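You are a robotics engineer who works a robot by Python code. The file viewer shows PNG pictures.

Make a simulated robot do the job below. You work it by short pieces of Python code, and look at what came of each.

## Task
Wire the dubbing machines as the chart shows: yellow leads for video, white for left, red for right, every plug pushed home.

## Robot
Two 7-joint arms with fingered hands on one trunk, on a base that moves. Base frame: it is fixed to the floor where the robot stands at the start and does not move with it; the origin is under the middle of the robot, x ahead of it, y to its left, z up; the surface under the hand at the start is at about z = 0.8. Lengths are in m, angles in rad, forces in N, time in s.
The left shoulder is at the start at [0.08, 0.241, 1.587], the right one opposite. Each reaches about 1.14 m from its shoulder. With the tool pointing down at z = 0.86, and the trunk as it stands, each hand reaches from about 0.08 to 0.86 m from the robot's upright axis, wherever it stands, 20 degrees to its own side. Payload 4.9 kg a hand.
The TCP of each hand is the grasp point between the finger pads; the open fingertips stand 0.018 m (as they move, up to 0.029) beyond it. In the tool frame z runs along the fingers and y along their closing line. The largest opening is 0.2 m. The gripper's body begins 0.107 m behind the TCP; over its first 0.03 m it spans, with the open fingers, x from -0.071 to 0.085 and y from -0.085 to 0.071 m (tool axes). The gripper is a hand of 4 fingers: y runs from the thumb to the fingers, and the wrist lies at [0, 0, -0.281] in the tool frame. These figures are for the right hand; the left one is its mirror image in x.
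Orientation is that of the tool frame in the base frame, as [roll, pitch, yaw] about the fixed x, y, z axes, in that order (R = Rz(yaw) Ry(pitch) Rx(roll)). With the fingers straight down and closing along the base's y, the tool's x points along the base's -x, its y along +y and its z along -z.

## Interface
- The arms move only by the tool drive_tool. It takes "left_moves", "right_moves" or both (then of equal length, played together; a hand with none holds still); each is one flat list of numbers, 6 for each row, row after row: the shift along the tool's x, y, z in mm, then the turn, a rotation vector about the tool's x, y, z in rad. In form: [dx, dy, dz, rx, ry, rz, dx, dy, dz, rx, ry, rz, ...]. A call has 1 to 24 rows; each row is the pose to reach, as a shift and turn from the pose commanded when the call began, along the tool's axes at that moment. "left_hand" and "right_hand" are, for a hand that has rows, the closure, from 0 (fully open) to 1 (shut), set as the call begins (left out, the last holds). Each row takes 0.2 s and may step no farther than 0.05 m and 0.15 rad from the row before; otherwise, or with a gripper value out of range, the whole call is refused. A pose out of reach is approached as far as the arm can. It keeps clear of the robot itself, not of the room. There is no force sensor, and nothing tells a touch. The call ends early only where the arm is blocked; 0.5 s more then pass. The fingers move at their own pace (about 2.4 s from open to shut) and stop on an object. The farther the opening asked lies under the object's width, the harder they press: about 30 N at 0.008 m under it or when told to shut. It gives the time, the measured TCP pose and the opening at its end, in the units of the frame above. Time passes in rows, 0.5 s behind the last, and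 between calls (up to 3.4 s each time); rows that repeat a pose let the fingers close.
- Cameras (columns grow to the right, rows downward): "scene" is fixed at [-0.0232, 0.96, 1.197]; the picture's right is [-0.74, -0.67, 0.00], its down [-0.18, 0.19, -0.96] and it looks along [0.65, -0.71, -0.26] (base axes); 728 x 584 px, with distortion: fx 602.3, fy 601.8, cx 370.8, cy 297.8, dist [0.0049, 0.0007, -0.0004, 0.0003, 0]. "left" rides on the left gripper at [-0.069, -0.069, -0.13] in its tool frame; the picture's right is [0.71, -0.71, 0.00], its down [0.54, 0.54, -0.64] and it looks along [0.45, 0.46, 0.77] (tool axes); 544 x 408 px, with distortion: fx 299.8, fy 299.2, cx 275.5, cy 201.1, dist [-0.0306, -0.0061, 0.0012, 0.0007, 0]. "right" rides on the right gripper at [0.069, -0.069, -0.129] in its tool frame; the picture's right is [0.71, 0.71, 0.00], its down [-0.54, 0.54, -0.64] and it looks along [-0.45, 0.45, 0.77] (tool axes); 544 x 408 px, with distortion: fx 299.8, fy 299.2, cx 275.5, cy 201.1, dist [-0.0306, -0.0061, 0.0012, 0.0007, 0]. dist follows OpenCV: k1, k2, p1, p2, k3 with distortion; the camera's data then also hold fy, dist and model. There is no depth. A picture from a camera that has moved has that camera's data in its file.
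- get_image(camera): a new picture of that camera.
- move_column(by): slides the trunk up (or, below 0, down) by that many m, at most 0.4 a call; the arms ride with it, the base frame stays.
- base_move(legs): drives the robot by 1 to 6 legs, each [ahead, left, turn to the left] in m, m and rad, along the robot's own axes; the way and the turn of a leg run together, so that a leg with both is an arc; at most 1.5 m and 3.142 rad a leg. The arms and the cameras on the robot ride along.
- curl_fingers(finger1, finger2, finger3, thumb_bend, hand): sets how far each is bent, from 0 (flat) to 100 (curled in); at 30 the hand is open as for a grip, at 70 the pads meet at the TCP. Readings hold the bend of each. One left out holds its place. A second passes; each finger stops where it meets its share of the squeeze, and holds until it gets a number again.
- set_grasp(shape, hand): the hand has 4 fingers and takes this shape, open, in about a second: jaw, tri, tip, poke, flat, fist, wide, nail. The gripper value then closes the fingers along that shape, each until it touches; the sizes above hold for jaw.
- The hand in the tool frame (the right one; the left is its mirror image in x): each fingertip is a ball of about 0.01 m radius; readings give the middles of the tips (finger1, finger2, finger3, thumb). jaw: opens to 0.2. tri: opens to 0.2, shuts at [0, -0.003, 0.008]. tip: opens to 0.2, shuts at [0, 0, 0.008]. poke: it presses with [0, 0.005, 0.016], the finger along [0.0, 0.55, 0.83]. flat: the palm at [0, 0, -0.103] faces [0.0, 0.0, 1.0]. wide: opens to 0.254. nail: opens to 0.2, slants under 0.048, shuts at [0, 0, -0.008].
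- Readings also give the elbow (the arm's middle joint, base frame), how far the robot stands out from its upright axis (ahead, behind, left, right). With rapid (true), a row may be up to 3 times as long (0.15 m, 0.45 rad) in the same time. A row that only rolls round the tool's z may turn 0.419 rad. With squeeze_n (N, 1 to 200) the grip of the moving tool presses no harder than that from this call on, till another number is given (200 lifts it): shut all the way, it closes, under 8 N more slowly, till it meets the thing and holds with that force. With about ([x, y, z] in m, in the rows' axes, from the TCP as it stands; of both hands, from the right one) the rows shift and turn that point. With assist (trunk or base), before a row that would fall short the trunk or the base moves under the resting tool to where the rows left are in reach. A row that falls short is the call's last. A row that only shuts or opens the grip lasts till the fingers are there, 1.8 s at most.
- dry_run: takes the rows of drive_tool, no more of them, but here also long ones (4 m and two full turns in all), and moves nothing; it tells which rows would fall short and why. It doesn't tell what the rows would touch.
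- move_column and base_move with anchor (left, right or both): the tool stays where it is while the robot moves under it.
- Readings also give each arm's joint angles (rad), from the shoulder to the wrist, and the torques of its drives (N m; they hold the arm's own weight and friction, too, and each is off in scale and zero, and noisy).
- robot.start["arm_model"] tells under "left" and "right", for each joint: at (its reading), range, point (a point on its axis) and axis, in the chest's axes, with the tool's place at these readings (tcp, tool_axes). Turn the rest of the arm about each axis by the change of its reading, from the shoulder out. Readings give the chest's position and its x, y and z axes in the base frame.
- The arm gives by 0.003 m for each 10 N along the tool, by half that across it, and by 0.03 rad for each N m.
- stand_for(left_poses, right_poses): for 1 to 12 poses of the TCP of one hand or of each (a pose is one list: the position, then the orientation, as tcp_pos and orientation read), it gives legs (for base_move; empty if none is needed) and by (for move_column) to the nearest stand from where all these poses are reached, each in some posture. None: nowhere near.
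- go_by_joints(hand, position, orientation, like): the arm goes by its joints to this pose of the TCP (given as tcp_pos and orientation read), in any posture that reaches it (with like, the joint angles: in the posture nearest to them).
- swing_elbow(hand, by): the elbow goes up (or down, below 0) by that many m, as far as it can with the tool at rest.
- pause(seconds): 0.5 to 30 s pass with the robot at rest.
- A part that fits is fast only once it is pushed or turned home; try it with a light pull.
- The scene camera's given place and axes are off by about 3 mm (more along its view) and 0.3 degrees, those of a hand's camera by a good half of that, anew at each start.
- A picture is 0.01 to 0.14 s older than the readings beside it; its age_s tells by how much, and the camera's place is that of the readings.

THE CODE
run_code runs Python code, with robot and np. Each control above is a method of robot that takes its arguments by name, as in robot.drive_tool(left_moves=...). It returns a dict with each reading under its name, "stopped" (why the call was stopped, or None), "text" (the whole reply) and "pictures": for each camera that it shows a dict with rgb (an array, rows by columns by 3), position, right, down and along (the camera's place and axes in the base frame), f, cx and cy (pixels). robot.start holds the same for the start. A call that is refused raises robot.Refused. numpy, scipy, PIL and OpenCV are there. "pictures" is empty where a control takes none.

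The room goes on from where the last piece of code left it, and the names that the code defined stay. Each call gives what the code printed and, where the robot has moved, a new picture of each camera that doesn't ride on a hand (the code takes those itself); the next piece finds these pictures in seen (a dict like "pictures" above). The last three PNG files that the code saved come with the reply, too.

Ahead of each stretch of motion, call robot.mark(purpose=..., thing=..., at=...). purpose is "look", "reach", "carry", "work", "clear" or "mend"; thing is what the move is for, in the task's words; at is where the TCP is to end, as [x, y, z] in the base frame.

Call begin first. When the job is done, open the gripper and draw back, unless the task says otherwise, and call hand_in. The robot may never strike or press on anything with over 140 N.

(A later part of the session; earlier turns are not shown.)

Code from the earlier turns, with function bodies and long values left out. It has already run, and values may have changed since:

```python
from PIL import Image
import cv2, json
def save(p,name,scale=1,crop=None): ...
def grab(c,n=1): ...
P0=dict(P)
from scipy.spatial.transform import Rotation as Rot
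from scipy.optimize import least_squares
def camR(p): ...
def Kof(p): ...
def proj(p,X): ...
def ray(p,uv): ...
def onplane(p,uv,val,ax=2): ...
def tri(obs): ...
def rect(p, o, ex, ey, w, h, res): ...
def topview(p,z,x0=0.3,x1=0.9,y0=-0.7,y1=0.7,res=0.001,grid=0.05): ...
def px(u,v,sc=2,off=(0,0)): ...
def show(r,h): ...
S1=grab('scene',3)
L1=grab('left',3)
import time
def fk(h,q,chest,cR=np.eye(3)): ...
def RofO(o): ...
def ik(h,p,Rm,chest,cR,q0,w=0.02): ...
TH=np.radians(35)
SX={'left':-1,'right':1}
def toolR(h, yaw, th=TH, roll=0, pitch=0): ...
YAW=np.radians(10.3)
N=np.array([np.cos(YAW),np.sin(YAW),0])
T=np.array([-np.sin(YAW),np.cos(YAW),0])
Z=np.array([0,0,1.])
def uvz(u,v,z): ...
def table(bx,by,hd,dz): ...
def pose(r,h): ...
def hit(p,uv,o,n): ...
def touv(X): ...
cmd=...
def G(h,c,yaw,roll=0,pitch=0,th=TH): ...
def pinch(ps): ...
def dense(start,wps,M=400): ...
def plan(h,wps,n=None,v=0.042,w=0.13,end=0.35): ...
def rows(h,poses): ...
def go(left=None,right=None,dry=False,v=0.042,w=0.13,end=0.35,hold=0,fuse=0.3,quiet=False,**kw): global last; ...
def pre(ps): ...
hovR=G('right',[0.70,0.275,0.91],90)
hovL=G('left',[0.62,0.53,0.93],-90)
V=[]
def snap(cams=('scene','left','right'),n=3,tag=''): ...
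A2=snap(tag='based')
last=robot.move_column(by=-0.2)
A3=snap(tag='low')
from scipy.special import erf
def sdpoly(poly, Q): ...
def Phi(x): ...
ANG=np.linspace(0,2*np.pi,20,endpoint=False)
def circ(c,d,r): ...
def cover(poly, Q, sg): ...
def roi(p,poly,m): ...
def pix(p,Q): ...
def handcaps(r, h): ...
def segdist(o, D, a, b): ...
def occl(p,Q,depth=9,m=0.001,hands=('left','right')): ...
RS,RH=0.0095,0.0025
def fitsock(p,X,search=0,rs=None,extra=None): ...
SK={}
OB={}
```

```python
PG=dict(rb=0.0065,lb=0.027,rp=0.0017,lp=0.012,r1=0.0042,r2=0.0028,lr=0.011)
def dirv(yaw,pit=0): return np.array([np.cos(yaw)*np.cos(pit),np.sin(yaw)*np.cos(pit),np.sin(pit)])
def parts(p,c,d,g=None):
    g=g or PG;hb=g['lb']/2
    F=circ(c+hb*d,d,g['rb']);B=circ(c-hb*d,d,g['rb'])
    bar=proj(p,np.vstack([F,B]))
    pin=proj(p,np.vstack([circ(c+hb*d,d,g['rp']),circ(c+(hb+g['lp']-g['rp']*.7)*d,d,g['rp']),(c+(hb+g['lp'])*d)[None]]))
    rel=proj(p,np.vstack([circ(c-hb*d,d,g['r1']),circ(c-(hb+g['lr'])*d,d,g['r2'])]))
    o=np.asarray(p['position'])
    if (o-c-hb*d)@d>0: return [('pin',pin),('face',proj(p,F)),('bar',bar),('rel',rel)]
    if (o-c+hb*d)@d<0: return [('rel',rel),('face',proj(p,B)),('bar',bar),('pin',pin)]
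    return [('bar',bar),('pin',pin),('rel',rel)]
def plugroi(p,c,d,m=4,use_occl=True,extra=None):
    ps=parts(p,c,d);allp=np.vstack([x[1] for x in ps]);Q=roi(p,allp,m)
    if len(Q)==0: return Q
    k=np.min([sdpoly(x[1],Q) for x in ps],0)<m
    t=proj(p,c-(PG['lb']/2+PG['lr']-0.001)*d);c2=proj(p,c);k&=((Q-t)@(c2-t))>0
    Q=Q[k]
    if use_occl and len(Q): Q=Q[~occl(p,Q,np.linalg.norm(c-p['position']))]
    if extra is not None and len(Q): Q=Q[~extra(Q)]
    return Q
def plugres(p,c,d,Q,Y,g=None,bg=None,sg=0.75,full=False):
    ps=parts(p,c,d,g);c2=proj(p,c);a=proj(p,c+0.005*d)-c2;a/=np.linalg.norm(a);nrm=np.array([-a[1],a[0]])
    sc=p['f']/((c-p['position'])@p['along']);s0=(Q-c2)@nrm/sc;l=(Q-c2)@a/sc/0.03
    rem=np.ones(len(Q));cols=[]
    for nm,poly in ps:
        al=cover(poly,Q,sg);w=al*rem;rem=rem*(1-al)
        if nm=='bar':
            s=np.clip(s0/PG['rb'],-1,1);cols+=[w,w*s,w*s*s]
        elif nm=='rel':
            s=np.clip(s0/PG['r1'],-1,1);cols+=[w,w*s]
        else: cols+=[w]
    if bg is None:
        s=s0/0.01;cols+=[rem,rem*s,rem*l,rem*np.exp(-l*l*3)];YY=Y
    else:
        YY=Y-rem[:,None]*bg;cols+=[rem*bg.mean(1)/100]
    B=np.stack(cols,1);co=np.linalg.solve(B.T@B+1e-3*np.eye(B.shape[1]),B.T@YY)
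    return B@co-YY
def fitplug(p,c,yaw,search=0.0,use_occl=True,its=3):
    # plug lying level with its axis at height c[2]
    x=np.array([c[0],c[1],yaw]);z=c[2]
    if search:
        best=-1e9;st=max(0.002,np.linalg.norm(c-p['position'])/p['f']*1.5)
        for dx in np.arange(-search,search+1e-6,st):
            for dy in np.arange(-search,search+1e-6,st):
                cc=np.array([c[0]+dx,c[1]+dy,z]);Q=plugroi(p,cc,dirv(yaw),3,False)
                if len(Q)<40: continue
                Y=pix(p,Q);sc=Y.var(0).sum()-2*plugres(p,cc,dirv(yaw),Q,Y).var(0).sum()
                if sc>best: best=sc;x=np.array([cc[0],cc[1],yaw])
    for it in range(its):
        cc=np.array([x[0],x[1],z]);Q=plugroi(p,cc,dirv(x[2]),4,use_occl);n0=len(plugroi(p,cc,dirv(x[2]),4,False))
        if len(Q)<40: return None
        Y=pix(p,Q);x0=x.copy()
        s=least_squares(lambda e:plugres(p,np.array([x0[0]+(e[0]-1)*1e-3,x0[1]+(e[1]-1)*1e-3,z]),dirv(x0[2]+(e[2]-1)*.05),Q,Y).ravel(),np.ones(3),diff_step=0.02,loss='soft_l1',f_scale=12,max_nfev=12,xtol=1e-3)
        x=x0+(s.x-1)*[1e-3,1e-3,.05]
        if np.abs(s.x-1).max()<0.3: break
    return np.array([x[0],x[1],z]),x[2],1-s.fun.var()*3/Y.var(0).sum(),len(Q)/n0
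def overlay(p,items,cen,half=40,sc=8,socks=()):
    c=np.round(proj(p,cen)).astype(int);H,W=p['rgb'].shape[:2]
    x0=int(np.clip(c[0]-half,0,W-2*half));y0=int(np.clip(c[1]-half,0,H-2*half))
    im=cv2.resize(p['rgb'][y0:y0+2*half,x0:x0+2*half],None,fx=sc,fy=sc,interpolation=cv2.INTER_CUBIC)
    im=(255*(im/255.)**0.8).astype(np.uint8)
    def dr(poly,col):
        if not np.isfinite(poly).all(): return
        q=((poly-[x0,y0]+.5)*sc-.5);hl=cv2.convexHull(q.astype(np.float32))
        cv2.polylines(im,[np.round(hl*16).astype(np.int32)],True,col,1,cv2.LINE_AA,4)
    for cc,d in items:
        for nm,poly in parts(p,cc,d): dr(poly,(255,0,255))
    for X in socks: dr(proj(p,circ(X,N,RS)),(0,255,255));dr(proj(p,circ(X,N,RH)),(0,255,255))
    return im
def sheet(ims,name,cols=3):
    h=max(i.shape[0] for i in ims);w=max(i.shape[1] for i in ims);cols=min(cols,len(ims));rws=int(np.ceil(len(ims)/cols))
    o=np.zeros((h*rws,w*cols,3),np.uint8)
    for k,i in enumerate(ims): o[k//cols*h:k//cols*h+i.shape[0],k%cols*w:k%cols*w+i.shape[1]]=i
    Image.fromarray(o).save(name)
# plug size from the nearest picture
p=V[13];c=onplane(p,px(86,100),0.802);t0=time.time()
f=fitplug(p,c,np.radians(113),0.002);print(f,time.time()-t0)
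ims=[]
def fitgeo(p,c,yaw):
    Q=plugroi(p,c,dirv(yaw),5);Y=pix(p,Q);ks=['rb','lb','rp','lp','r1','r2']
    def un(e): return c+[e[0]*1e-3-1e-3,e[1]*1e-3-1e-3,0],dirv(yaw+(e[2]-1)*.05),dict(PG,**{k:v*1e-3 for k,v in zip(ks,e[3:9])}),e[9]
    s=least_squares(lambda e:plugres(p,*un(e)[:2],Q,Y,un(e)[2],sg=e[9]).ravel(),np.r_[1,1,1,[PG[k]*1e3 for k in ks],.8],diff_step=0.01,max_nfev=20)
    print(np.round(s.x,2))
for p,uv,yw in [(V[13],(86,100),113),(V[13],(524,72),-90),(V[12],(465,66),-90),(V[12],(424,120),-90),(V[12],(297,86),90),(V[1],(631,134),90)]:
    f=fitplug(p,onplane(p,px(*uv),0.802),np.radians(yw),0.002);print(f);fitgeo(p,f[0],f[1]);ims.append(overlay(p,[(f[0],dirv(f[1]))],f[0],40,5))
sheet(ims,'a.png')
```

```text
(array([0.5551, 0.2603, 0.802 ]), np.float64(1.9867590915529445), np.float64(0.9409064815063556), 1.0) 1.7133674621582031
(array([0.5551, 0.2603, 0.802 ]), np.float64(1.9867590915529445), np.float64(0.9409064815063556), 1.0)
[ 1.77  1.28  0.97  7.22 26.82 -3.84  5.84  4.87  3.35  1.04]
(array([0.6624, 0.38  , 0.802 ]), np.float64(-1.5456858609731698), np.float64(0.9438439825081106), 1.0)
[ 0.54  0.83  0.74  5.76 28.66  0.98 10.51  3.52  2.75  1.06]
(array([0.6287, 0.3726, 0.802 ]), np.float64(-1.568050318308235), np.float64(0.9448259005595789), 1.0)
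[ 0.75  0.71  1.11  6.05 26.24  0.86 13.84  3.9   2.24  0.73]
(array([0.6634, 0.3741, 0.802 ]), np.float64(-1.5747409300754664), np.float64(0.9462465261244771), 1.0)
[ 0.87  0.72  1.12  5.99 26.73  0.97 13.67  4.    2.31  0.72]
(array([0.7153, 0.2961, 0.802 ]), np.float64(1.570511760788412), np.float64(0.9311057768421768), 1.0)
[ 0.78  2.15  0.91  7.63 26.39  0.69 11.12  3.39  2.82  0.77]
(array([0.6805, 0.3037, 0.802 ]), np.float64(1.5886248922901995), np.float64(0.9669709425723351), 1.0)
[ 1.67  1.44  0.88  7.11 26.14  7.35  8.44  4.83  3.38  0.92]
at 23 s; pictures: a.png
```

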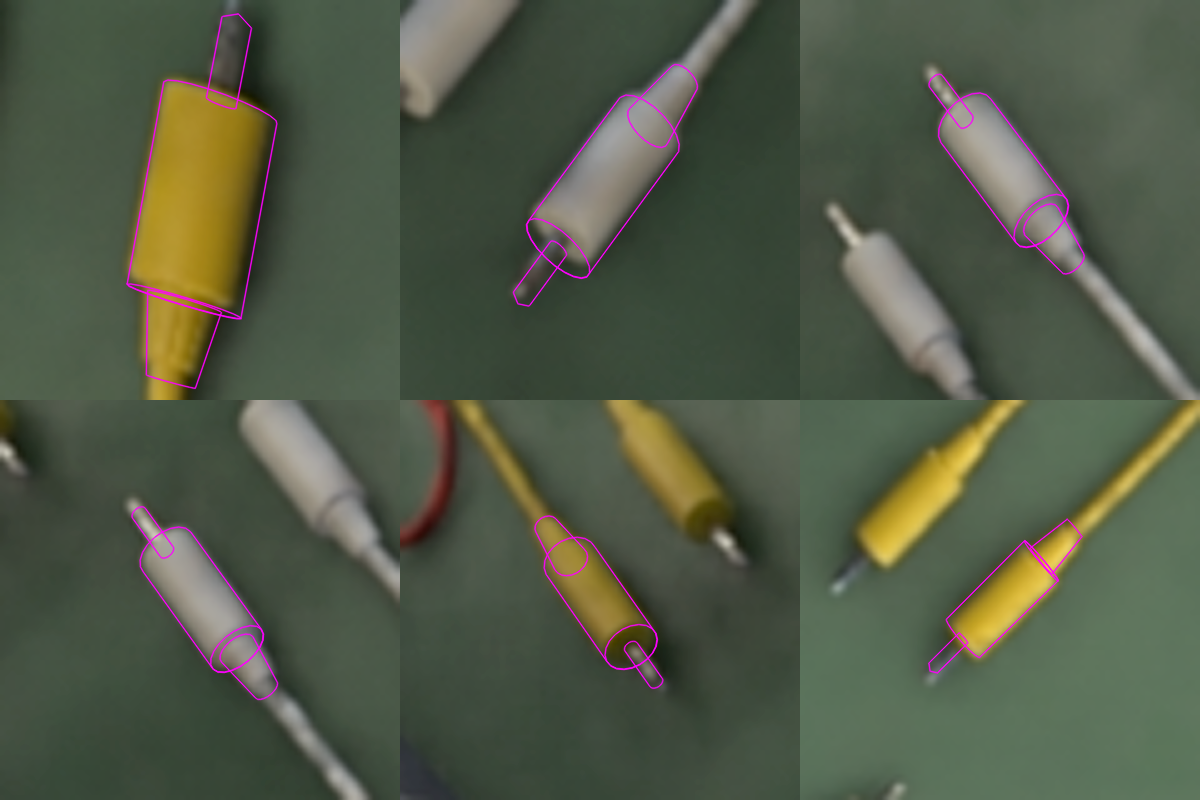

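```python
PG.update(rb=0.006,lb=0.026,rp=0.0016,lp=0.014,r1=0.004,r2=0.0025,lr=0.012)
def white(p,c,d,Q,Y,k=0.75):
    ds=np.min([sdpoly(x[1],Q) for x in parts(p,c,d)],0);m=ds>2
    b=np.median(Y[m] if m.sum()>5 else Y,0);b/=np.linalg.norm(b)+1e-9
    return np.eye(3)-k*np.outer(b,b)
def fitplug(p,c,yaw,search=0.0,use_occl=True,its=4,extra=None):
    x=np.array([c[0],c[1],yaw]);z=c[2]
    if search:
        best=-1e9;st=max(0.002,np.linalg.norm(c-p['position'])/p['f']*1.5);k=int(np.ceil(search/st))
        for dx in np.arange(-k,k+1)*st:
            for dy in np.arange(-k,k+1)*st:
                cc=np.array([c[0]+dx,c[1]+dy,z]);Q=plugroi(p,cc,dirv(yaw),3,False)
                if len(Q)<40: continue
                Y=pix(p,Q);sc=Y.var(0).sum()-2*plugres(p,cc,dirv(yaw),Q,Y).var(0).sum()
                if sc>best: best=sc;x=np.array([cc[0],cc[1],yaw])
    for it in range(its):
        cc=np.array([x[0],x[1],z]);Q=plugroi(p,cc,dirv(x[2]),4,use_occl,extra);n0=len(plugroi(p,cc,dirv(x[2]),4,False))
        if len(Q)<40: return None
        Y=pix(p,Q);Y=Y@white(p,cc,dirv(x[2]),Q,Y);x0=x.copy()
        s=least_squares(lambda e:plugres(p,np.array([x0[0]+(e[0]-10)*1e-3,x0[1]+(e[1]-10)*1e-3,z]),dirv(x0[2]+(e[2]-10)*.05),Q,Y).ravel(),np.ones(3)*10,diff_step=0.002,loss='soft_l1',f_scale=6,max_nfev=12,xtol=1e-4)
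        x=x0+(s.x-10)*[1e-3,1e-3,.05]
        if np.abs(s.x-10).max()<0.3: break
    return np.array([x[0],x[1],z]),x[2],1-s.fun.var()*3/Y.var(0).sum(),len(Q)/n0
def rawview(p): return p.get('raw') or {k:np.array(p[k]) for k in('position','right','down','along')}
CAL={'scene':np.zeros(6),'left':np.zeros(6),'right':np.zeros(6)}
def corr(p,cal=None,nz=None):
    raw=rawview(p);cal=CAL[p['cam']] if cal is None else cal
    R0=camR(raw);pos=raw['position']+R0@cal[:3];Rm=R0@Rot.from_rotvec(cal[3:]).as_matrix()
    if nz is not None:
        t=np.array(p['read'][p['cam']+'_tcp_pos']);dR=Rot.from_rotvec(nz[3:]).as_matrix();pos=t+dR@(pos-t)+nz[:3];Rm=dR@Rm
    return dict(p,raw=raw,position=pos,right=Rm[:,0],down=Rm[:,1],along=Rm[:,2])
for p in V: p['raw']=rawview(p)
# clean socket matches, with a start offset per view
init={0:(-.8,-1.2),2:(.5,-1.9),6:(-4.8,-5.2),7:(-2.3,1.2),9:(-4.4,-6.3),10:(-3.9,2.5),12:(-9.3,-9),13:(-3,2)}
OB={}
for i,d in init.items():
    p=V[i];q=dict(p,cx=p['cx']+d[0],cy=p['cy']+d[1]);H,W=p['rgb'].shape[:2]
    for k,X in SK.items():
        c=proj(q,X);D=X-p['position']
        if not(6<c[0]<W-6 and 6<c[1]<H-6) or D@N/np.linalg.norm(D)<0.2: continue
        f=fitsock(q,X)
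        if f and f[1]>0.8 and f[2]>0.9 and np.linalg.norm(f[0]-c)<3: OB[(i,k)]=f[0]
PT={'W1a':([.663,.378,.802],-90),'W1b':([.629,.378,.802],-90),'W2a':([.539,.368,.802],-120),'W2b':([.511,.382,.802],-120),'Y2a':([.714,.303,.802],90),'Y2b':([.68,.303,.802],90),'Y3a':([.555,.26,.802],113),'Y3b':([.523,.247,.802],113),'Y1a':([.727,.642,.802],15),'Y1b':([.718,.672,.802],15)}
PR={'R3a':([.629,-.0796,.80],-65),'R3b':([.5984,-.0946,.80],-65),'Y4a':([.627,-.195,.80],95),'Y4b':([.592,-.203,.80],95)}
for i in [0,1,2,6,7,9,10,12,13]:
    p=V[i];s='';H,W=p['rgb'].shape[:2]
    for k,(c,yw) in {**PT,**(PR if i in(0,2) else {})}.items():
        c=np.array(c);u=proj(p,c)
        if not(12<u[0]<W-12 and 12<u[1]<H-12) or occl(p,u[None],np.linalg.norm(c-p['position']))[0]: continue
        if i==2 and k in PT and k[:2]!='Y2': continue
        f=fitplug(p,c,np.radians(yw),0.006)
        if f is None: continue
        s+=' %s(%.1f %.1f %d q%.2f f%.1f)'%(k,*((f[0]-c)[:2]*1e3),np.degrees(f[1]),f[2],f[3])
        if f[2]>0.85 and f[3]>0.85: OB[(i,k)]=proj(p,f[0])
    print(i,p['cam'],s)
print(len(OB))
```

```text
0 scene  W1a(2.7 7.3 -87 q0.94 f1.0) W1b(3.0 5.0 -88 q0.95 f1.0) W2a(4.3 1.5 -116 q0.69 f1.0) W2b(2.2 2.6 -117 q0.86 f1.0) Y2a(3.4 6.7 90 q0.93 f1.0) Y2b(3.1 5.1 89 q0.92 f1.0) Y3a(3.9 5.0 114 q0.93 f1.0) Y3b(3.6 6.5 112 q0.94 f1.0) Y1a(6.0 1.1 24 q0.95 f1.0) Y1b(2.5 -0.0 21 q0.96 f1.0) R3a(6.6 1.0 -63 q0.94 f1.0) R3b(6.8 1.7 -65 q0.93 f1.0) Y4a(6.4 5.5 95 q0.94 f1.0) Y4b(7.0 6.4 92 q0.94 f1.0)
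1 left  W1a(-0.5 4.6 -90 q0.97 f1.0) W1b(-0.6 2.4 -89 q0.97 f1.0) W2a(-2.2 0.2 -119 q0.98 f1.0) W2b(-3.4 1.2 -120 q0.98 f1.0) Y2a(-0.2 2.9 91 q0.98 f1.0) Y2b(-0.3 1.4 91 q0.98 f1.0) Y3a(-1.7 0.4 113 q0.98 f1.0) Y3b(-1.8 1.7 114 q0.98 f1.0) Y1a(5.0 5.0 15 q0.91 f0.7) Y1b(6.3 7.2 30 q0.86 f0.4)
2 right  Y2a(-2.5 -1.8 91 q0.97 f1.0) Y2b(-1.7 -1.6 90 q0.96 f0.5) R3a(-1.1 -5.6 -65 q0.98 f1.0) R3b(-1.4 -5.4 -65 q0.98 f1.0) Y4a(-2.7 -2.0 98 q0.98 f1.0) Y4b(-2.2 -1.1 94 q0.98 f1.0)
6 left  W1a(-0.8 -1.8 -90 q0.98 f1.0) W1b(-1.3 -3.5 -89 q0.97 f1.0) W2a(-3.0 -6.0 -119 q0.96 f1.0) W2b(-4.7 -4.7 -120 q0.97 f1.0) Y2a(-0.5 -3.4 91 q0.97 f1.0) Y2b(-0.8 -5.0 90 q0.97 f1.0) Y3a(-3.1 -6.1 114 q0.97 f1.0) Y1a(2.7 -2.0 19 q0.96 f1.0)
7 right  W1a(-2.2 4.2 -90 q0.98 f1.0) W1b(-2.2 1.6 -89 q0.98 f1.0) W2a(-2.9 -0.3 -120 q0.97 f1.0) Y3a(3.4 19.5 143 q0.54 f0.9) Y3b(-9.1 -11.1 86 q0.73 f0.9)
9 left  W1a(-0.8 -1.9 -90 q0.96 f1.0) W1b(-1.0 -4.3 -90 q0.97 f1.0) W2a(-2.2 -6.6 -119 q0.97 f1.0) W2b(-4.1 -5.4 -121 q0.98 f1.0) Y2a(-0.2 -4.1 90 q0.97 f1.0) Y2b(-0.3 -6.0 90 q0.96 f1.0) Y1a(2.4 -3.5 19 q0.97 f0.9) Y1b(0.1 -4.7 22 q0.97 f1.0)
10 right  W1a(-0.9 2.2 -90 q0.97 f1.0) W1b(-0.7 2.0 -89 q0.97 f1.0) W2a(-1.9 -1.2 -120 q0.96 f1.0) Y2b(-0.9 0.8 92 q0.98 f0.6) Y3a(-1.3 0.2 114 q0.98 f1.0) Y3b(-1.5 1.9 113 q0.98 f1.0)
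12 left  W1a(0.3 -4.3 -89 q0.96 f1.0) W1b(-0.5 -5.8 -89 q0.97 f1.0) Y2a(1.5 -7.2 90 q0.96 f1.0) Y2b(0.8 -8.7 90 q0.94 f1.0)
13 right  W1a(-1.0 4.0 -89 q0.96 f1.0) Y2b(-0.9 1.2 91 q0.87 f0.6) Y3a(-0.7 0.7 113 q0.97 f1.0)
108
at 23 s; pictures: none, as the robot has not moved
```

```python
GR={'p':['pY','pW','pR'],'in':['inY','inW','inR'],'a':['aY','aW','aR'],'b':['bY','bW','bR'],'RB':['RBY','RBW','RBR'],'RA':['RAY','RAW','RAR'],'mon':['mon'],'RAo':['RAo']}
PP={k:np.array(v[0]) for k,v in {**PT,**PR}.items()}
NZ={}
def bundle(verbose=True):
    global YAW,N,T,ZT,UF,SP
    vs=sorted({i for i,k in OB if V[i]['cam']!='scene'});pk=sorted({k for i,k in OB if k in PP});gs=list(GR)
    byv={}
    for (i,k),uv in OB.items(): byv.setdefault(i,[]).append((k,uv))
    def un(x):
        cal={c:x[6*j:6*j+6]*1e-3 for j,c in enumerate(CAL)};o=18
        yaw=x[o]*1e-3;uf,zs,dzs,zp,sp=x[o+1:o+6]*1e-3;o+=6
        n=np.array([np.cos(yaw),np.sin(yaw),0]);t=np.array([-np.sin(yaw),np.cos(yaw),0]);pts={};dev=x[o:o+3*len(gs)].reshape(-1,3);o+=3*len(gs)
        for g,(v,du,dz) in zip(gs,dev*1e-3):
            for j,k in enumerate(GR[g]): pts[k]=n*(uf+du)+t*(v-sp*j)+Z*(zs+dz+(dzs if g in('RA','mon','RAo') else 0))
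        for k in pk: pts[k]=np.array([x[o]*1e-3,x[o+1]*1e-3,zp]);o+=2
        nz={i:x[o+6*j:o+6*j+6]*1e-3 for j,i in enumerate(vs)}
        return cal,pts,nz,dev,(yaw,uf,zs,dzs,zp,sp)
    def f(x,det=False):
        cal,pts,nz,dev,g=un(x);e=[];D={}
        for i,ob in byv.items():
            q=corr(V[i],cal[V[i]['cam']],nz.get(i));r=proj(q,np.array([pts[k] for k,_ in ob]))-np.array([u for _,u in ob]);D[i]=r
            e.append(np.arcsinh(r/np.array([0.2 if k in SK else 0.35 for k,_ in ob])[:,None]/2).ravel()*2)
        if det: return D
        e+=[cal['scene']/[.003,.003,.005,.005,.005,.005]]+[cal[h]/[.002,.002,.003,.003,.003,.003] for h in('left','right')]
        e+=[z/[.0007,.0007,.0007,.001,.001,.001] for z in nz.values()]+[dev[:,1]/1.0,dev[:,2]/0.5]
        return np.concatenate(e)
    x0=np.r_[np.concatenate([CAL[c] for c in CAL])*1e3,YAW*1e3,SK['pY']@N*1e3,SK['pY'][2]*1e3,88,802,36,np.concatenate([[SK[GR[g][0]]@T*1e3,0,0] for g in gs]),np.concatenate([PP[k][:2]*1e3 for k in pk]),np.concatenate([NZ.get(i,np.zeros(6))*1e3 for i in vs])]
    s=least_squares(lambda d:f(x0+d-10),np.ones(len(x0))*10,diff_step=1e-4,max_nfev=25);x=x0+s.x-10
    cal,pts,nz,dev,g=un(x);sd=np.sqrt(np.diag(np.linalg.inv(s.jac.T@s.jac+1e-9*np.eye(len(x)))))
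    CAL.update(cal);NZ.update(nz);YAW=g[0];N=np.array([np.cos(YAW),np.sin(YAW),0]);T=np.array([-np.sin(YAW),np.cos(YAW),0]);ZT=g[4]-PG['rb'];UF=g[1];SP=g[5]
    for k in pts: (SK if k in SK else PP)[k]=pts[k]
    for j,c in enumerate(CAL): print(c,np.round(CAL[c]*1e3,1),'+-',np.round(sd[6*j:6*j+6],1))
    print('yaw %.2f uf %.4f zs %.4f dz %.4f ZT %.4f sp %.4f'%(np.degrees(YAW),g[1],g[2],g[3],ZT,g[5]),np.round(sd[18:24],2))
    if verbose:
        print({k:np.round(touv(SK[GR[k][0]]),4).tolist() for k in GR})
        for i,r in f(x,True).items(): print(i,V[i]['cam'],'rms %.2f max %.2f'%(np.sqrt((r**2).mean()),np.abs(r).max()),np.round(nz.get(i,np.zeros(1))*1e3,1))
bundle()
print({k:np.round(v[:2],4).tolist() for k,v in PP.items()})
```

```text
scene [ 0.8 -0.9 -6.5  2.5  7.2 -0.9] +- [1.8 1.5 2.  1.2 1.5 1.3]
left [ 2.1  0.1  2.4 -1.1  1.7 -0.3] +- [0.9 1.  1.2 1.8 1.6 1.5]
right [-0.9  1.  -3.  -1.2  1.3  0.6] +- [1.1 0.9 1.2 1.8 1.8 1.7]
yaw 9.92 uf 0.8193 zs 0.8347 dz 0.0900 ZT 0.7986 sp 0.0361 [2.11 0.69 1.13 0.54 1.04 0.1 ]
{'p': [0.8191, 0.2073, 0.8347], 'in': [0.8194, 0.0518, 0.8347], 'a': [0.8194, -0.0834, 0.8346], 'b': [0.8194, -0.2184, 0.8346], 'RB': [0.8193, -0.3733, 0.8348], 'RA': [0.8192, -0.3733, 0.9247], 'mon': [0.8193, -0.2293, 0.9247], 'RAo': [0.8193, -0.5091, 0.9247]}
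0 scene rms 0.08 max 0.25 [0.]
2 right rms 0.05 max 0.15 [ 0.   0.3  0.4  0.3 -0.   0.1]
6 left rms 0.11 max 0.35 [ 0.2 -0.4 -0.3 -0.5 -0.2  0.3]
7 right rms 0.13 max 0.24 [ 0.5 -0.2 -0.2 -0.2 -0.3 -0.2]
9 left rms 0.09 max 0.22 [-0.   0.2  0.5  0.2 -0.1 -0.3]
10 right rms 0.28 max 0.70 [-0.5  0.4 -0.3  0.3  0.3  0.4]
12 left rms 0.08 max 0.23 [ 0.2  0.4 -0.5  0.3  0.2  0.3]
13 right rms 0.14 max 0.20 [-0.5 -0.2  0.4 -0.1  0.1 -0.2]
1 left rms 0.09 max 0.20 [ 0.1 -0.5 -0.  -0.3 -0.  -0. ]
{'W1a': [0.6606, 0.3801], 'W1b': [0.6268, 0.3782], 'W2a': [0.5361, 0.3658], 'W2b': [0.507, 0.3808], 'Y2a': [0.7116, 0.3042], 'Y2b': [0.6778, 0.3026], 'Y3a': [0.5527, 0.2591], 'Y3b': [0.5205, 0.2478], 'Y1a': [0.7271, 0.6401], 'Y1b': [0.7156, 0.6686], 'R3a': [0.6274, -0.0857], 'R3b': [0.5966, -0.1004], 'Y4a': [0.624, -0.1973], 'Y4b': [0.5896, -0.2044]}
at 23 s; pictures: none, as the robot has not moved
```

```python
ALPHA={'left':np.radians(5),'right':np.radians(5)};PIN=np.array([0,0.0004,0.0063])
def G(h,c,yaw,roll=0,pitch=0,th=None):
    Rm=toolR(h,np.radians(yaw),TH if th is None else np.radians(th),np.radians(roll),np.radians(pitch))@Rot.from_rotvec([-ALPHA[h],0,0]).as_matrix(); return (np.asarray(c,float)-Rm@PIN,Rm)
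BACK=0.0045
def graspat(h,c,yaw,up=0.0,side=0.0,back=0.0,roll=0,dyaw=0,th=None):
    d=dirv(np.radians(yaw));s=np.cross(Z,d)
    p=np.array([c[0],c[1],ZT+0.0103+up])-(BACK+back)*d+side*s
    return G(h,p,yaw+dyaw,roll,th=th)
BOX={'player':(0.103,0.458,0.889),'split':(-0.312,0.08,0.889),'mon':(-0.265,-0.047,1.085),'rec':(-0.685,-0.335,0.979)}
def spheres(h,ps,r=None):
    r=r or last;o=[]
    for a,b,rad in handcaps(r,h)[:-1]:
        for t in np.linspace(0,1,5): o.append(np.r_[a+t*(b-a),rad])
    for i in range(4): o[i*15+14][3]=0.0101
    for a in np.linspace(0,2*np.pi,16,endpoint=False):
        o.append([0.05*np.cos(a),0.05*np.sin(a),-0.125,0.021]);o.append([0.035*np.cos(a),0.035*np.sin(a),-0.15,0.021])
    o+=[[SX[h]*0.072,-0.072,-0.135,0.02],[0,0,-0.2,0.033],[0,0,-0.24,0.035],[0,0,-0.281,0.05]]
    o=np.array(o,float);return ps[0]+o[:,:3]@ps[1].T,o[:,3]
def clear(h,ps,r=None):
    X,rad=spheres(h,ps,r);U=np.c_[X@N,X@T,X[:,2]];out={}
    for k,(v0,v1,zt) in BOX.items():
        d=np.linalg.norm(U-np.clip(U,[UF,v0,0],[UF+.2,v1,zt]),axis=1)-rad;out[k]=(round(d.min()*1e3,1),int(d.argmin()))
    d=U[:,2]-rad-ZT;d[[28,29,58,59]]=9;out['table']=(round(d.min()*1e3,1),int(d.argmin()))
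    return {k:(float(v[0]),v[1]) for k,v in out.items() if v[0]<40}
def snap(cams=('scene','left','right'),n=3,tag=''):
    o={}
    for c in cams:
        p=grab(c,n);p['cam']=c;p['read']=last;p['tag']=tag;p['id']=len(V);p['raw']=rawview(p);V.append(p);o[c]=corr(p)
    return o
def curl(h,f2,th,**k):
    global last
    last=robot.curl_fingers(finger2=f2,thumb_bend=th,hand=h,**k);tp=np.array(last[h+'_fingertips'])*1e3
    print(h,'t %.1f'%last['clock'],'bend',last[h+'_bend'],'f2',tp[1],'th',tp[3],'gap %.1f'%(np.linalg.norm(tp[1]-tp[3])-20),'f3',tp[2]);return last
h='right';c=PP['Y2a'];g=graspat(h,c,90.5,side=-0.0005);print(clear(h,g))
g1=graspat(h,c,90.5,up=0.022,side=-0.0005)
robot.mark(purpose='reach',thing='yellow lead for Player OUT to Splitter IN, first plug',at=list(g[0]))
curl(h,66,65)
go(right=g1)
A=snap(tag='pick')
f=fitplug(A[h],c,np.radians(90.5));print(f,(f[0]-c)*1e3)
sheet([overlay(A[h],[(f[0],dirv(f[1]))],f[0],75,4),overlay(A['left'],[(c,dirv(f[1]))],c,50,6),overlay(A['scene'],[(c,dirv(f[1]))],c+[0,0,.03],60,5)],'a.png')
```

```text
{'player': (5.4, 19), 'split': (26.7, 16), 'table': (4.4, 57)}
right t 23.5 bend [100.0, 66.0, 82.0, 66.0] f2 [-0.1 19.8  7.6] th [  0.2 -18.7   4.8] gap 18.6 f3 [ 11.7  -0.4 -14.5]
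right t 24.8 pinch uvz [0.7536 0.1721 0.831 ] err mm [ 0.5 -0.4  0.1] rot mrad [ 5.  2. -5.] q [ 0.13  0.64 -1.15  1.47  0.71 -1.12  1.23]
(array([0.711 , 0.3051, 0.8046]), np.float64(1.5896777727844857), np.float64(0.8668904289291334), 0.41045606229143494) [-0.5683  0.8969  0.    ]
at 25 s; pictures: scene, a.png
```

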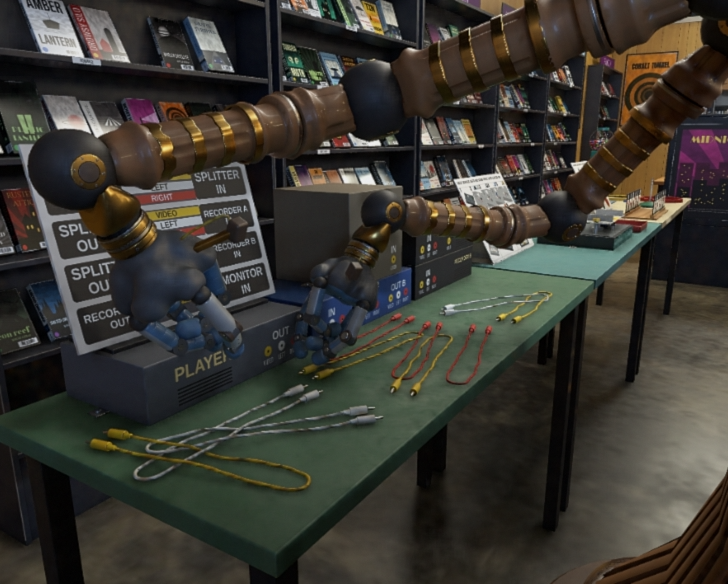

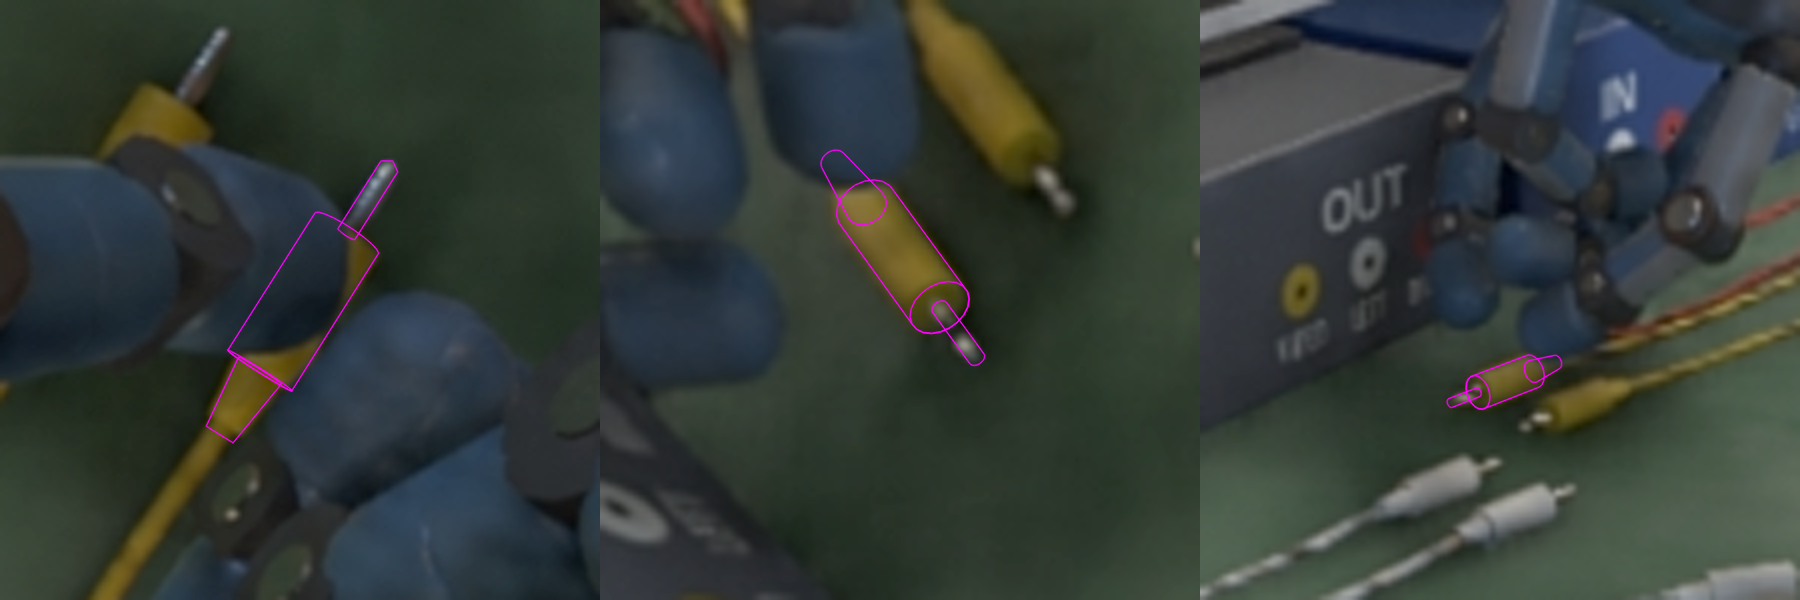

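```python
c=np.array([0.7113,0.3046,0.8046]);g=graspat(h,c,90.7,side=-0.0005)
go(right=g,squeeze_n=20,hold=1)
B0=snap(tag='down');show(last,h)
curl(h,75,75);show(last,h)
B1=snap(tag='shut')
d=dirv(np.radians(90.7))
sheet([overlay(B[k],[(c,d)],c+[0,0,dz],hf,sc) for B in(B0,B1) for k,hf,sc,dz in(('right',62,4,0),('left',50,5,0),('scene',31,8,.01))],'a.png')
```

```text
right t 25.8 pinch uvz [0.7563 0.1728 0.8116] err mm [ 3.4 -0.2  2.7] rot mrad [ 1. -4.  3.] q [ 0.12  0.62 -1.15  1.43  0.71 -1.09  1.19]
right t 25.8 stopped None pos [0.7143, 0.2969, 0.8167] ori [3.05, -0.612, 1.588] w 0.0507 fingers bend [100.0, 66.0, 82.0, 71.0] 
  tips [[-0.025, -0.0007, -0.0584], [0.0007, 0.0196, 0.0077], [0.0117, -0.0004, -0.0145], [-0.0001, -0.0148, 0.0015]] 
  q [0.124, 0.625, -1.15, 1.426, 0.71, -1.087, 1.192] elbow [0.5192, -0.2465, 1.0353]
right t 27.9 bend [100.0, 65.0, 82.0, 73.0] f2 [ 1.6 20.  10.6] th [ 0.4 -0.6 -0.7] gap 3.5 f3 [ 13.1   3.7 -16.2]
right t 27.9 stopped None pos [0.7128, 0.2969, 0.8186] ori [3.044, -0.613, 1.59] w 0.0473 fingers bend [100.0, 65.0, 82.0, 73.0] 
  tips [[-0.025, -0.0007, -0.0584], [0.0016, 0.02, 0.0106], [0.0131, 0.0037, -0.0162], [0.0004, -0.0006, -0.0007]] 
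  q [0.126, 0.623, -1.152, 1.435, 0.702, -1.087, 1.196] elbow [0.52, -0.2468, 1.0352]
at 28 s; pictures: scene, a.png
```

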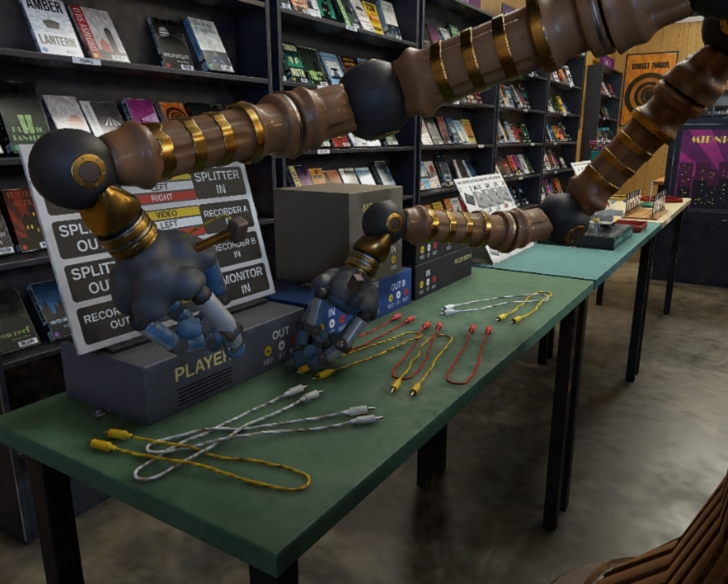

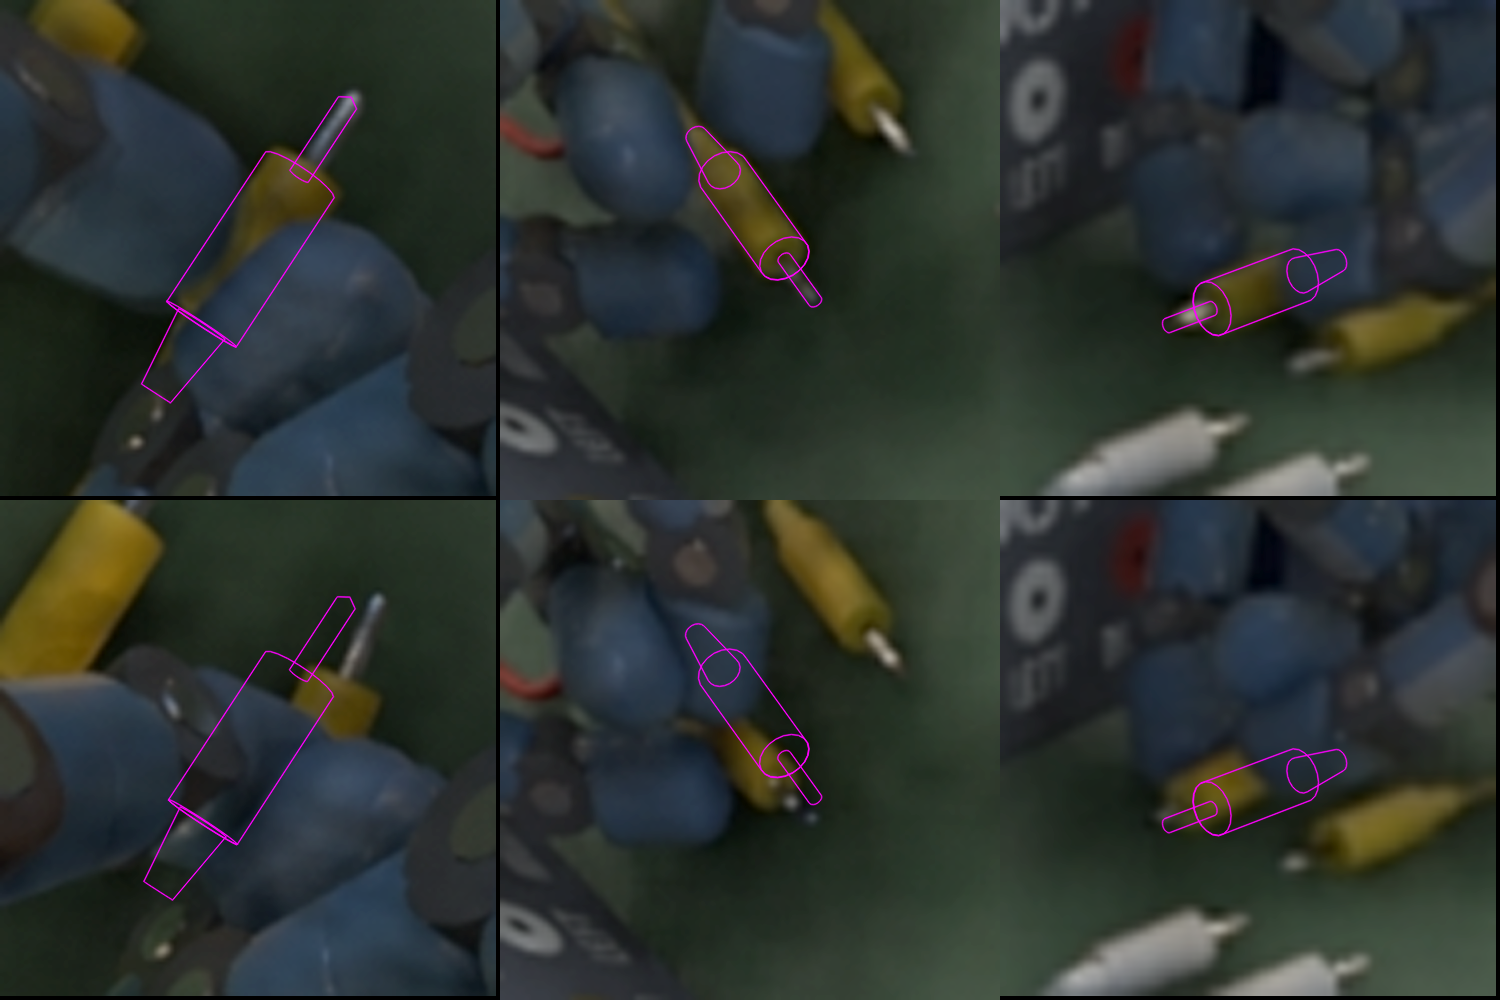

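```python
def tipov(p,h,cen,half,sc,r=None,draw=True):
    r=r or p['read'];pp,Rm=pose(r,h)
    c=np.round(proj(p,cen)).astype(int);H,W=p['rgb'].shape[:2]
    x0=int(np.clip(c[0]-half,0,W-2*half));y0=int(np.clip(c[1]-half,0,H-2*half))
    im=cv2.resize(p['rgb'][y0:y0+2*half,x0:x0+2*half],None,fx=sc,fy=sc,interpolation=cv2.INTER_CUBIC);im=(255*(im/255.)**0.6).astype(np.uint8)
    for t in r[h+'_fingertips'] if draw else []:
        X=pp+Rm@np.array(t);d=X-p['position'];d/=np.linalg.norm(d)
        q=(proj(p,circ(X,d,0.01))-[x0,y0]+.5)*sc-.5
        if np.isfinite(q).all(): cv2.polylines(im,[np.round(q*16).astype(np.int32)],True,(255,0,255),1,cv2.LINE_AA,4)
    return im
s0=corr(V[0]);p0=pose(robot.start,'left')[0]
sheet([tipov(s0,'left',p0+[0,0,0.01],75,5),tipov(A['scene'],'right',c+[0,0,.035],41,9),tipov(A['left'],'right',c+[0,0,.03],62,6),tipov(B0['left'],'right',c,62,6)],'a.png',2)
sheet([tipov(B0['right'],'right',c,93,4),tipov(B1['right'],'right',c,93,4),tipov(B1['left'],'right',c,62,6),tipov(B1['scene'],'right',c+[0,0,.02],41,9)],'b.png',2)
```

```text
at 28 s; pictures: a.png, b.png
```

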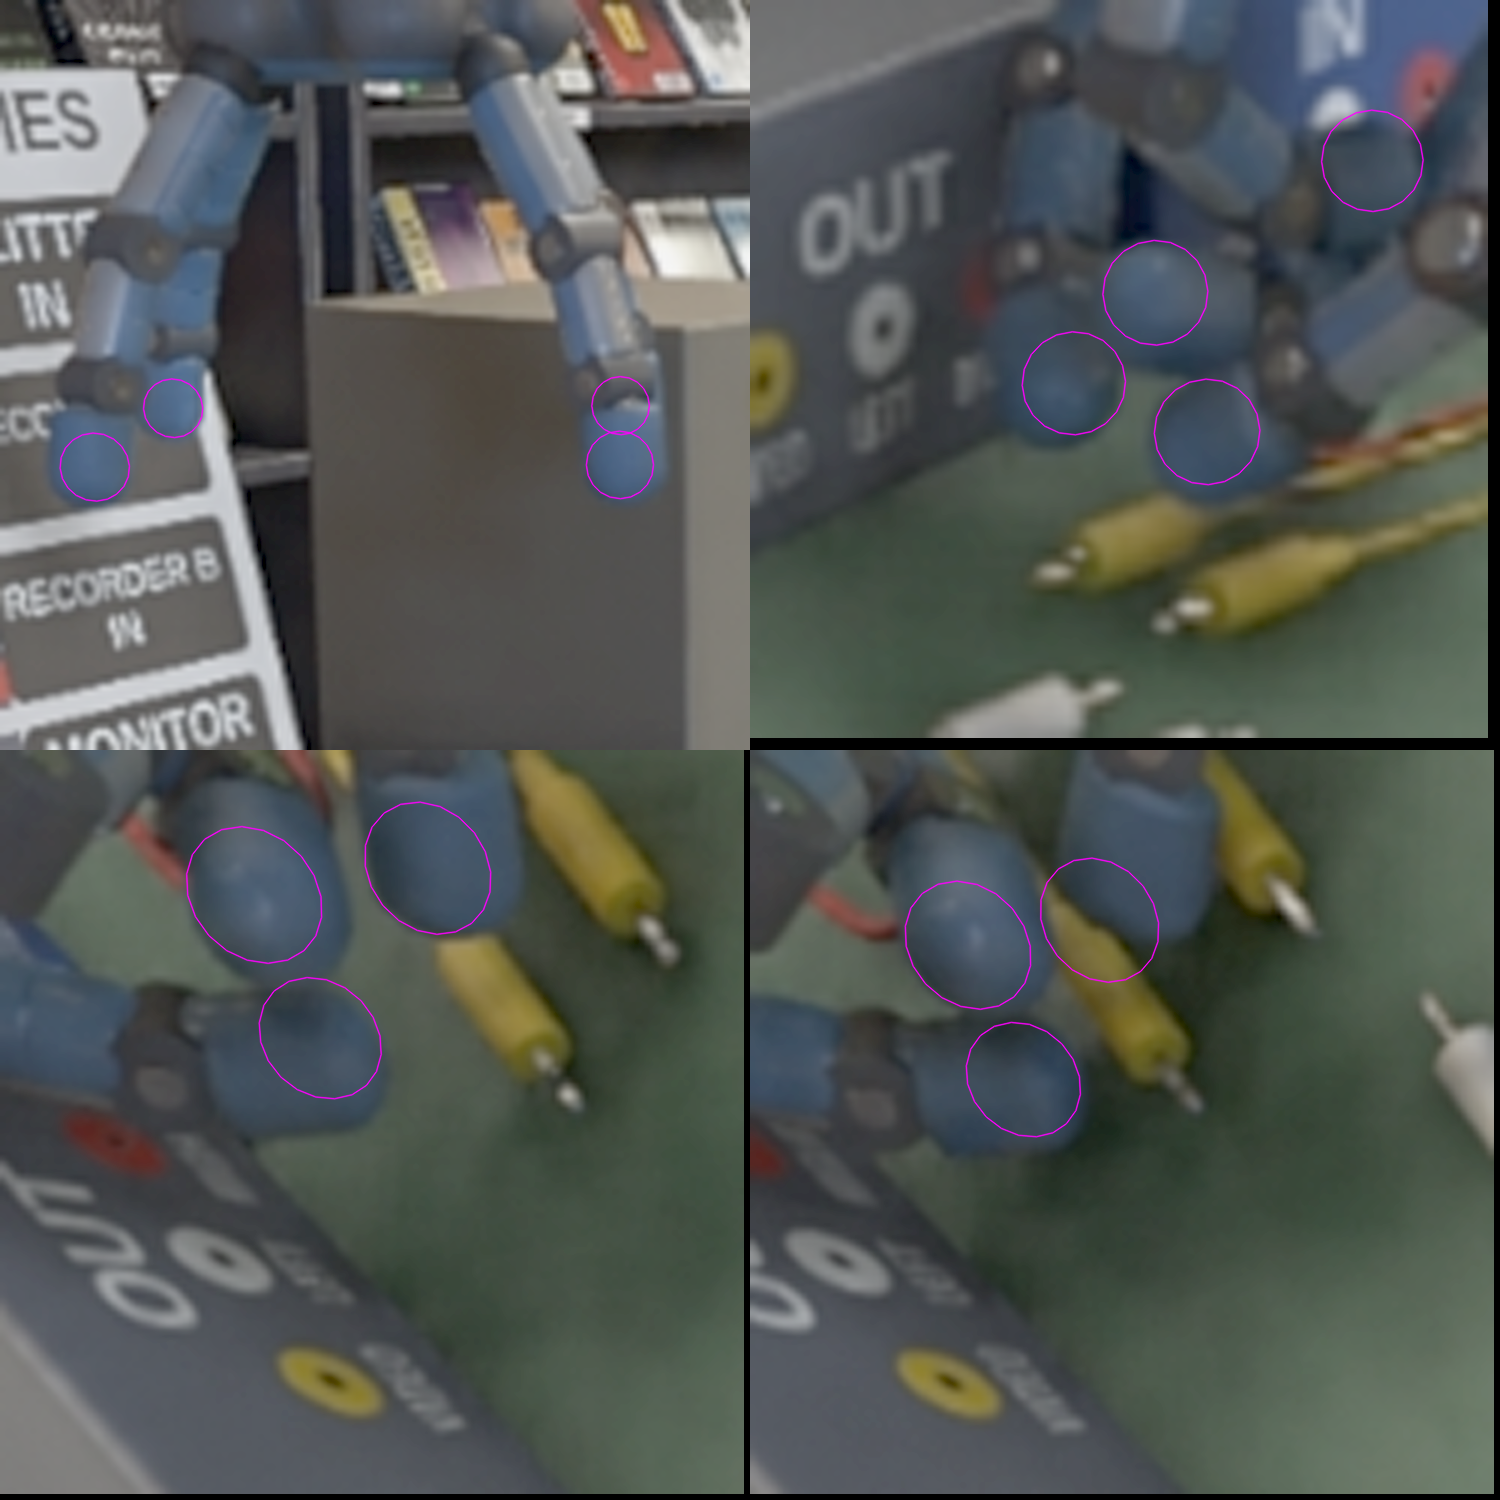

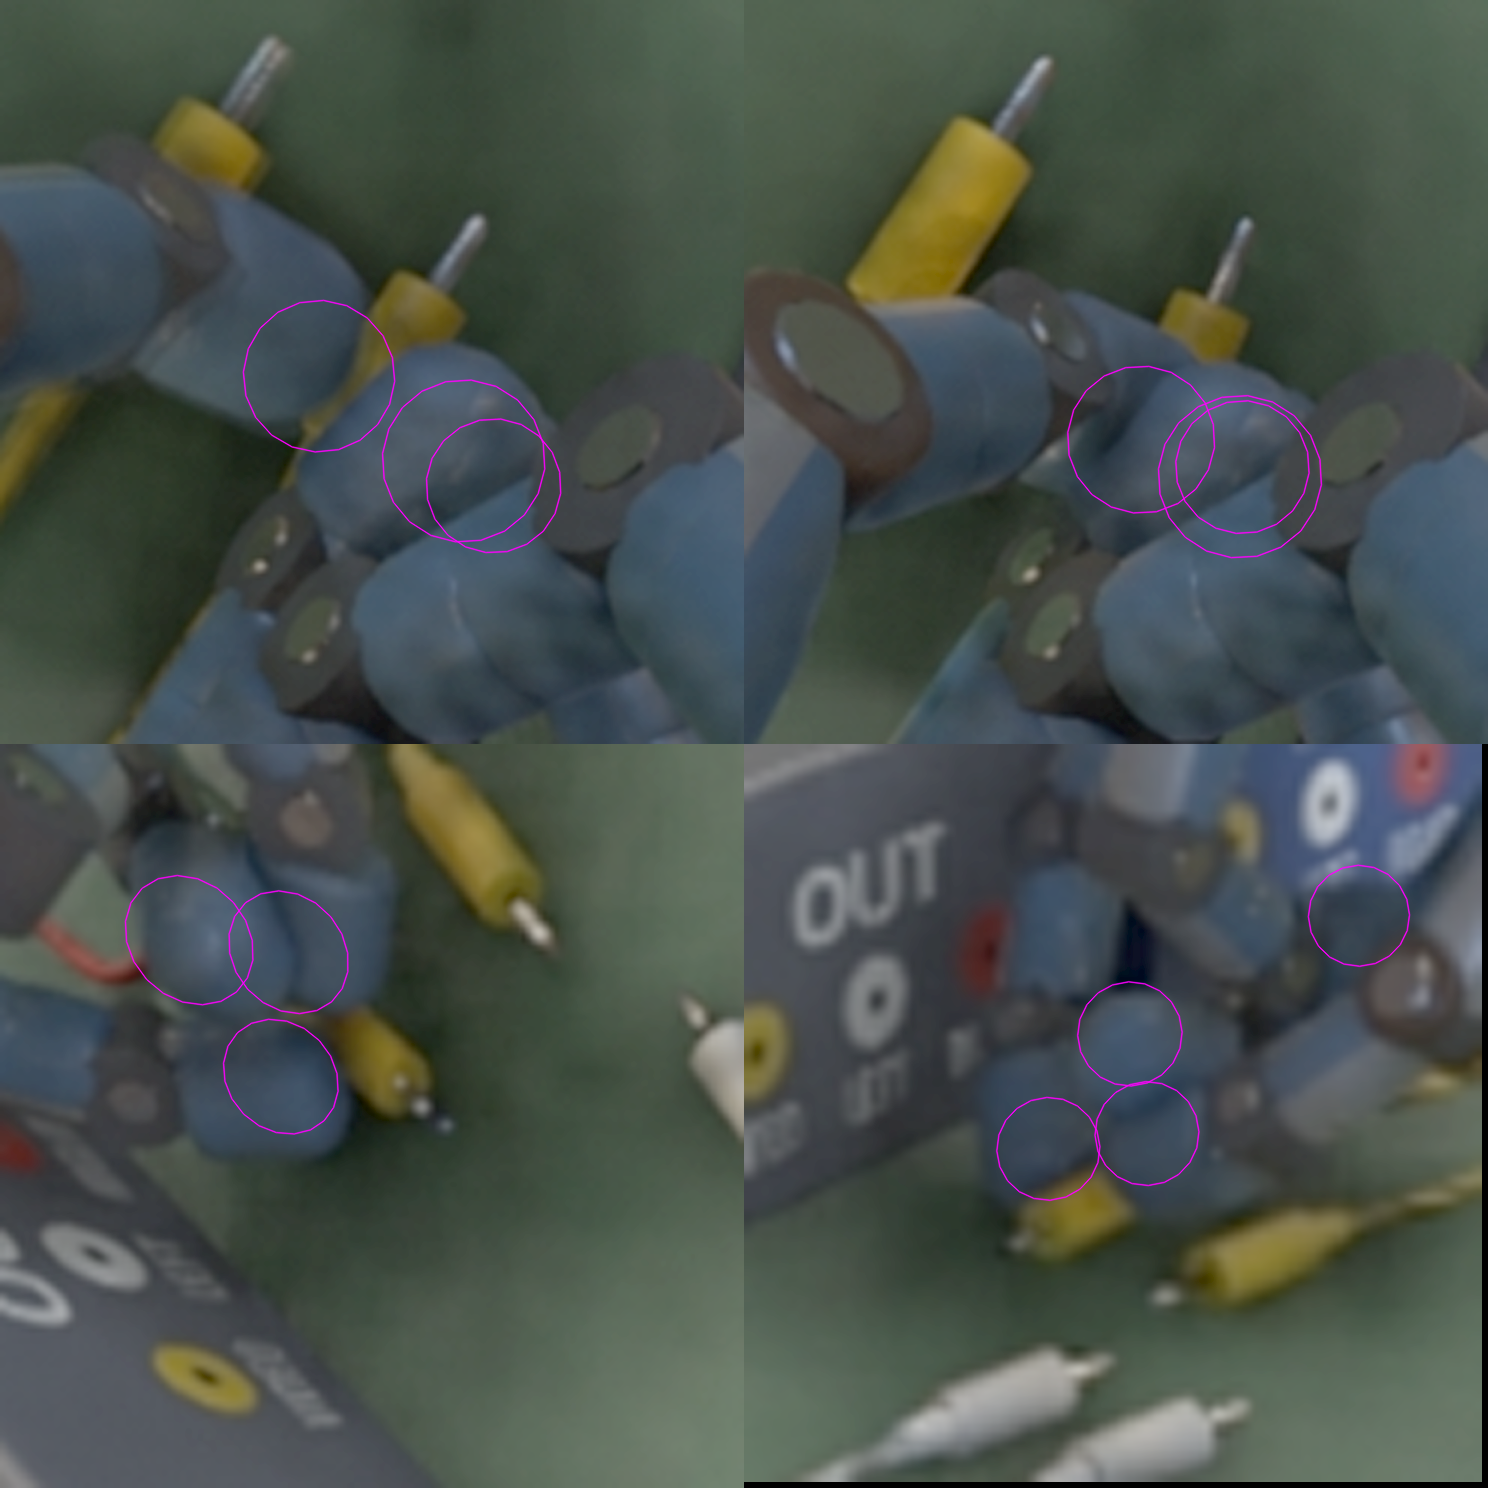

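```python
robot.mark(purpose='mend',thing='yellow lead, first plug: grip anew',at=list(g1[0]))
curl(h,64,64)
go(right=graspat(h,c,90.7,up=0.025),hold=2);show(last,h)
C0=snap(tag='up')
curl(h,69,69)
last=robot.pause(seconds=0.8);show(last,h)
C1=snap(tag='air69')
sheet([tipov(B[k],'right',c+[0,0,.028],hf,sc) for B in(C0,C1) for k,hf,sc in(('right',83,3),('left',50,5),('scene',31,8))],'a.png')
```

```text
right t 29.3 bend [100.0, 65.0, 82.0, 64.0] f2 [ 0.2 21.4  9.2] th [  0.  -22.9   4.1] gap 24.6 f3 [ 12.1  -0.3 -14.4]
right t 30.6 pinch uvz [0.7507 0.1725 0.8307] err mm [-1.8 -0.5 -3.2] rot mrad [-1. -0.  2.] q [ 0.14  0.64 -1.16  1.48  0.71 -1.12  1.23]
right t 30.6 stopped None pos [0.7088, 0.2957, 0.8358] ori [3.054, -0.61, 1.585] w 0.046 fingers bend [100.0, 64.0, 82.0, 65.0] 
  tips [[-0.025, -0.0007, -0.0584], [0.0001, 0.0244, 0.0078], [0.0121, -0.0003, -0.0144], [0.0002, -0.0148, -0.0043]] 
  q [0.138, 0.639, -1.162, 1.477, 0.71, -1.124, 1.229] elbow [0.5208, -0.2515, 1.0373]
right t 31.9 bend [100.0, 69.0, 82.0, 70.0] f2 [ 0.3 12.4  9.2] th [ 0.5 -5.8  2.7] gap -0.7 f3 [ 11.9   0.9 -13.3]
right t 32.7 stopped None pos [0.7088, 0.2957, 0.8357] ori [3.054, -0.61, 1.585] w 0.0491 fingers bend [100.0, 69.0, 82.0, 70.0] 
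  tips [[-0.025, -0.0007, -0.0584], [-0.0001, 0.0121, 0.0089], [0.012, -0.0009, -0.0145], [-0.0011, -0.0062, 0.001]] 
  q [0.138, 0.639, -1.162, 1.477, 0.71, -1.124, 1.229] elbow [0.5208, -0.2515, 1.0373]
at 33 s; pictures: scene, a.png
```

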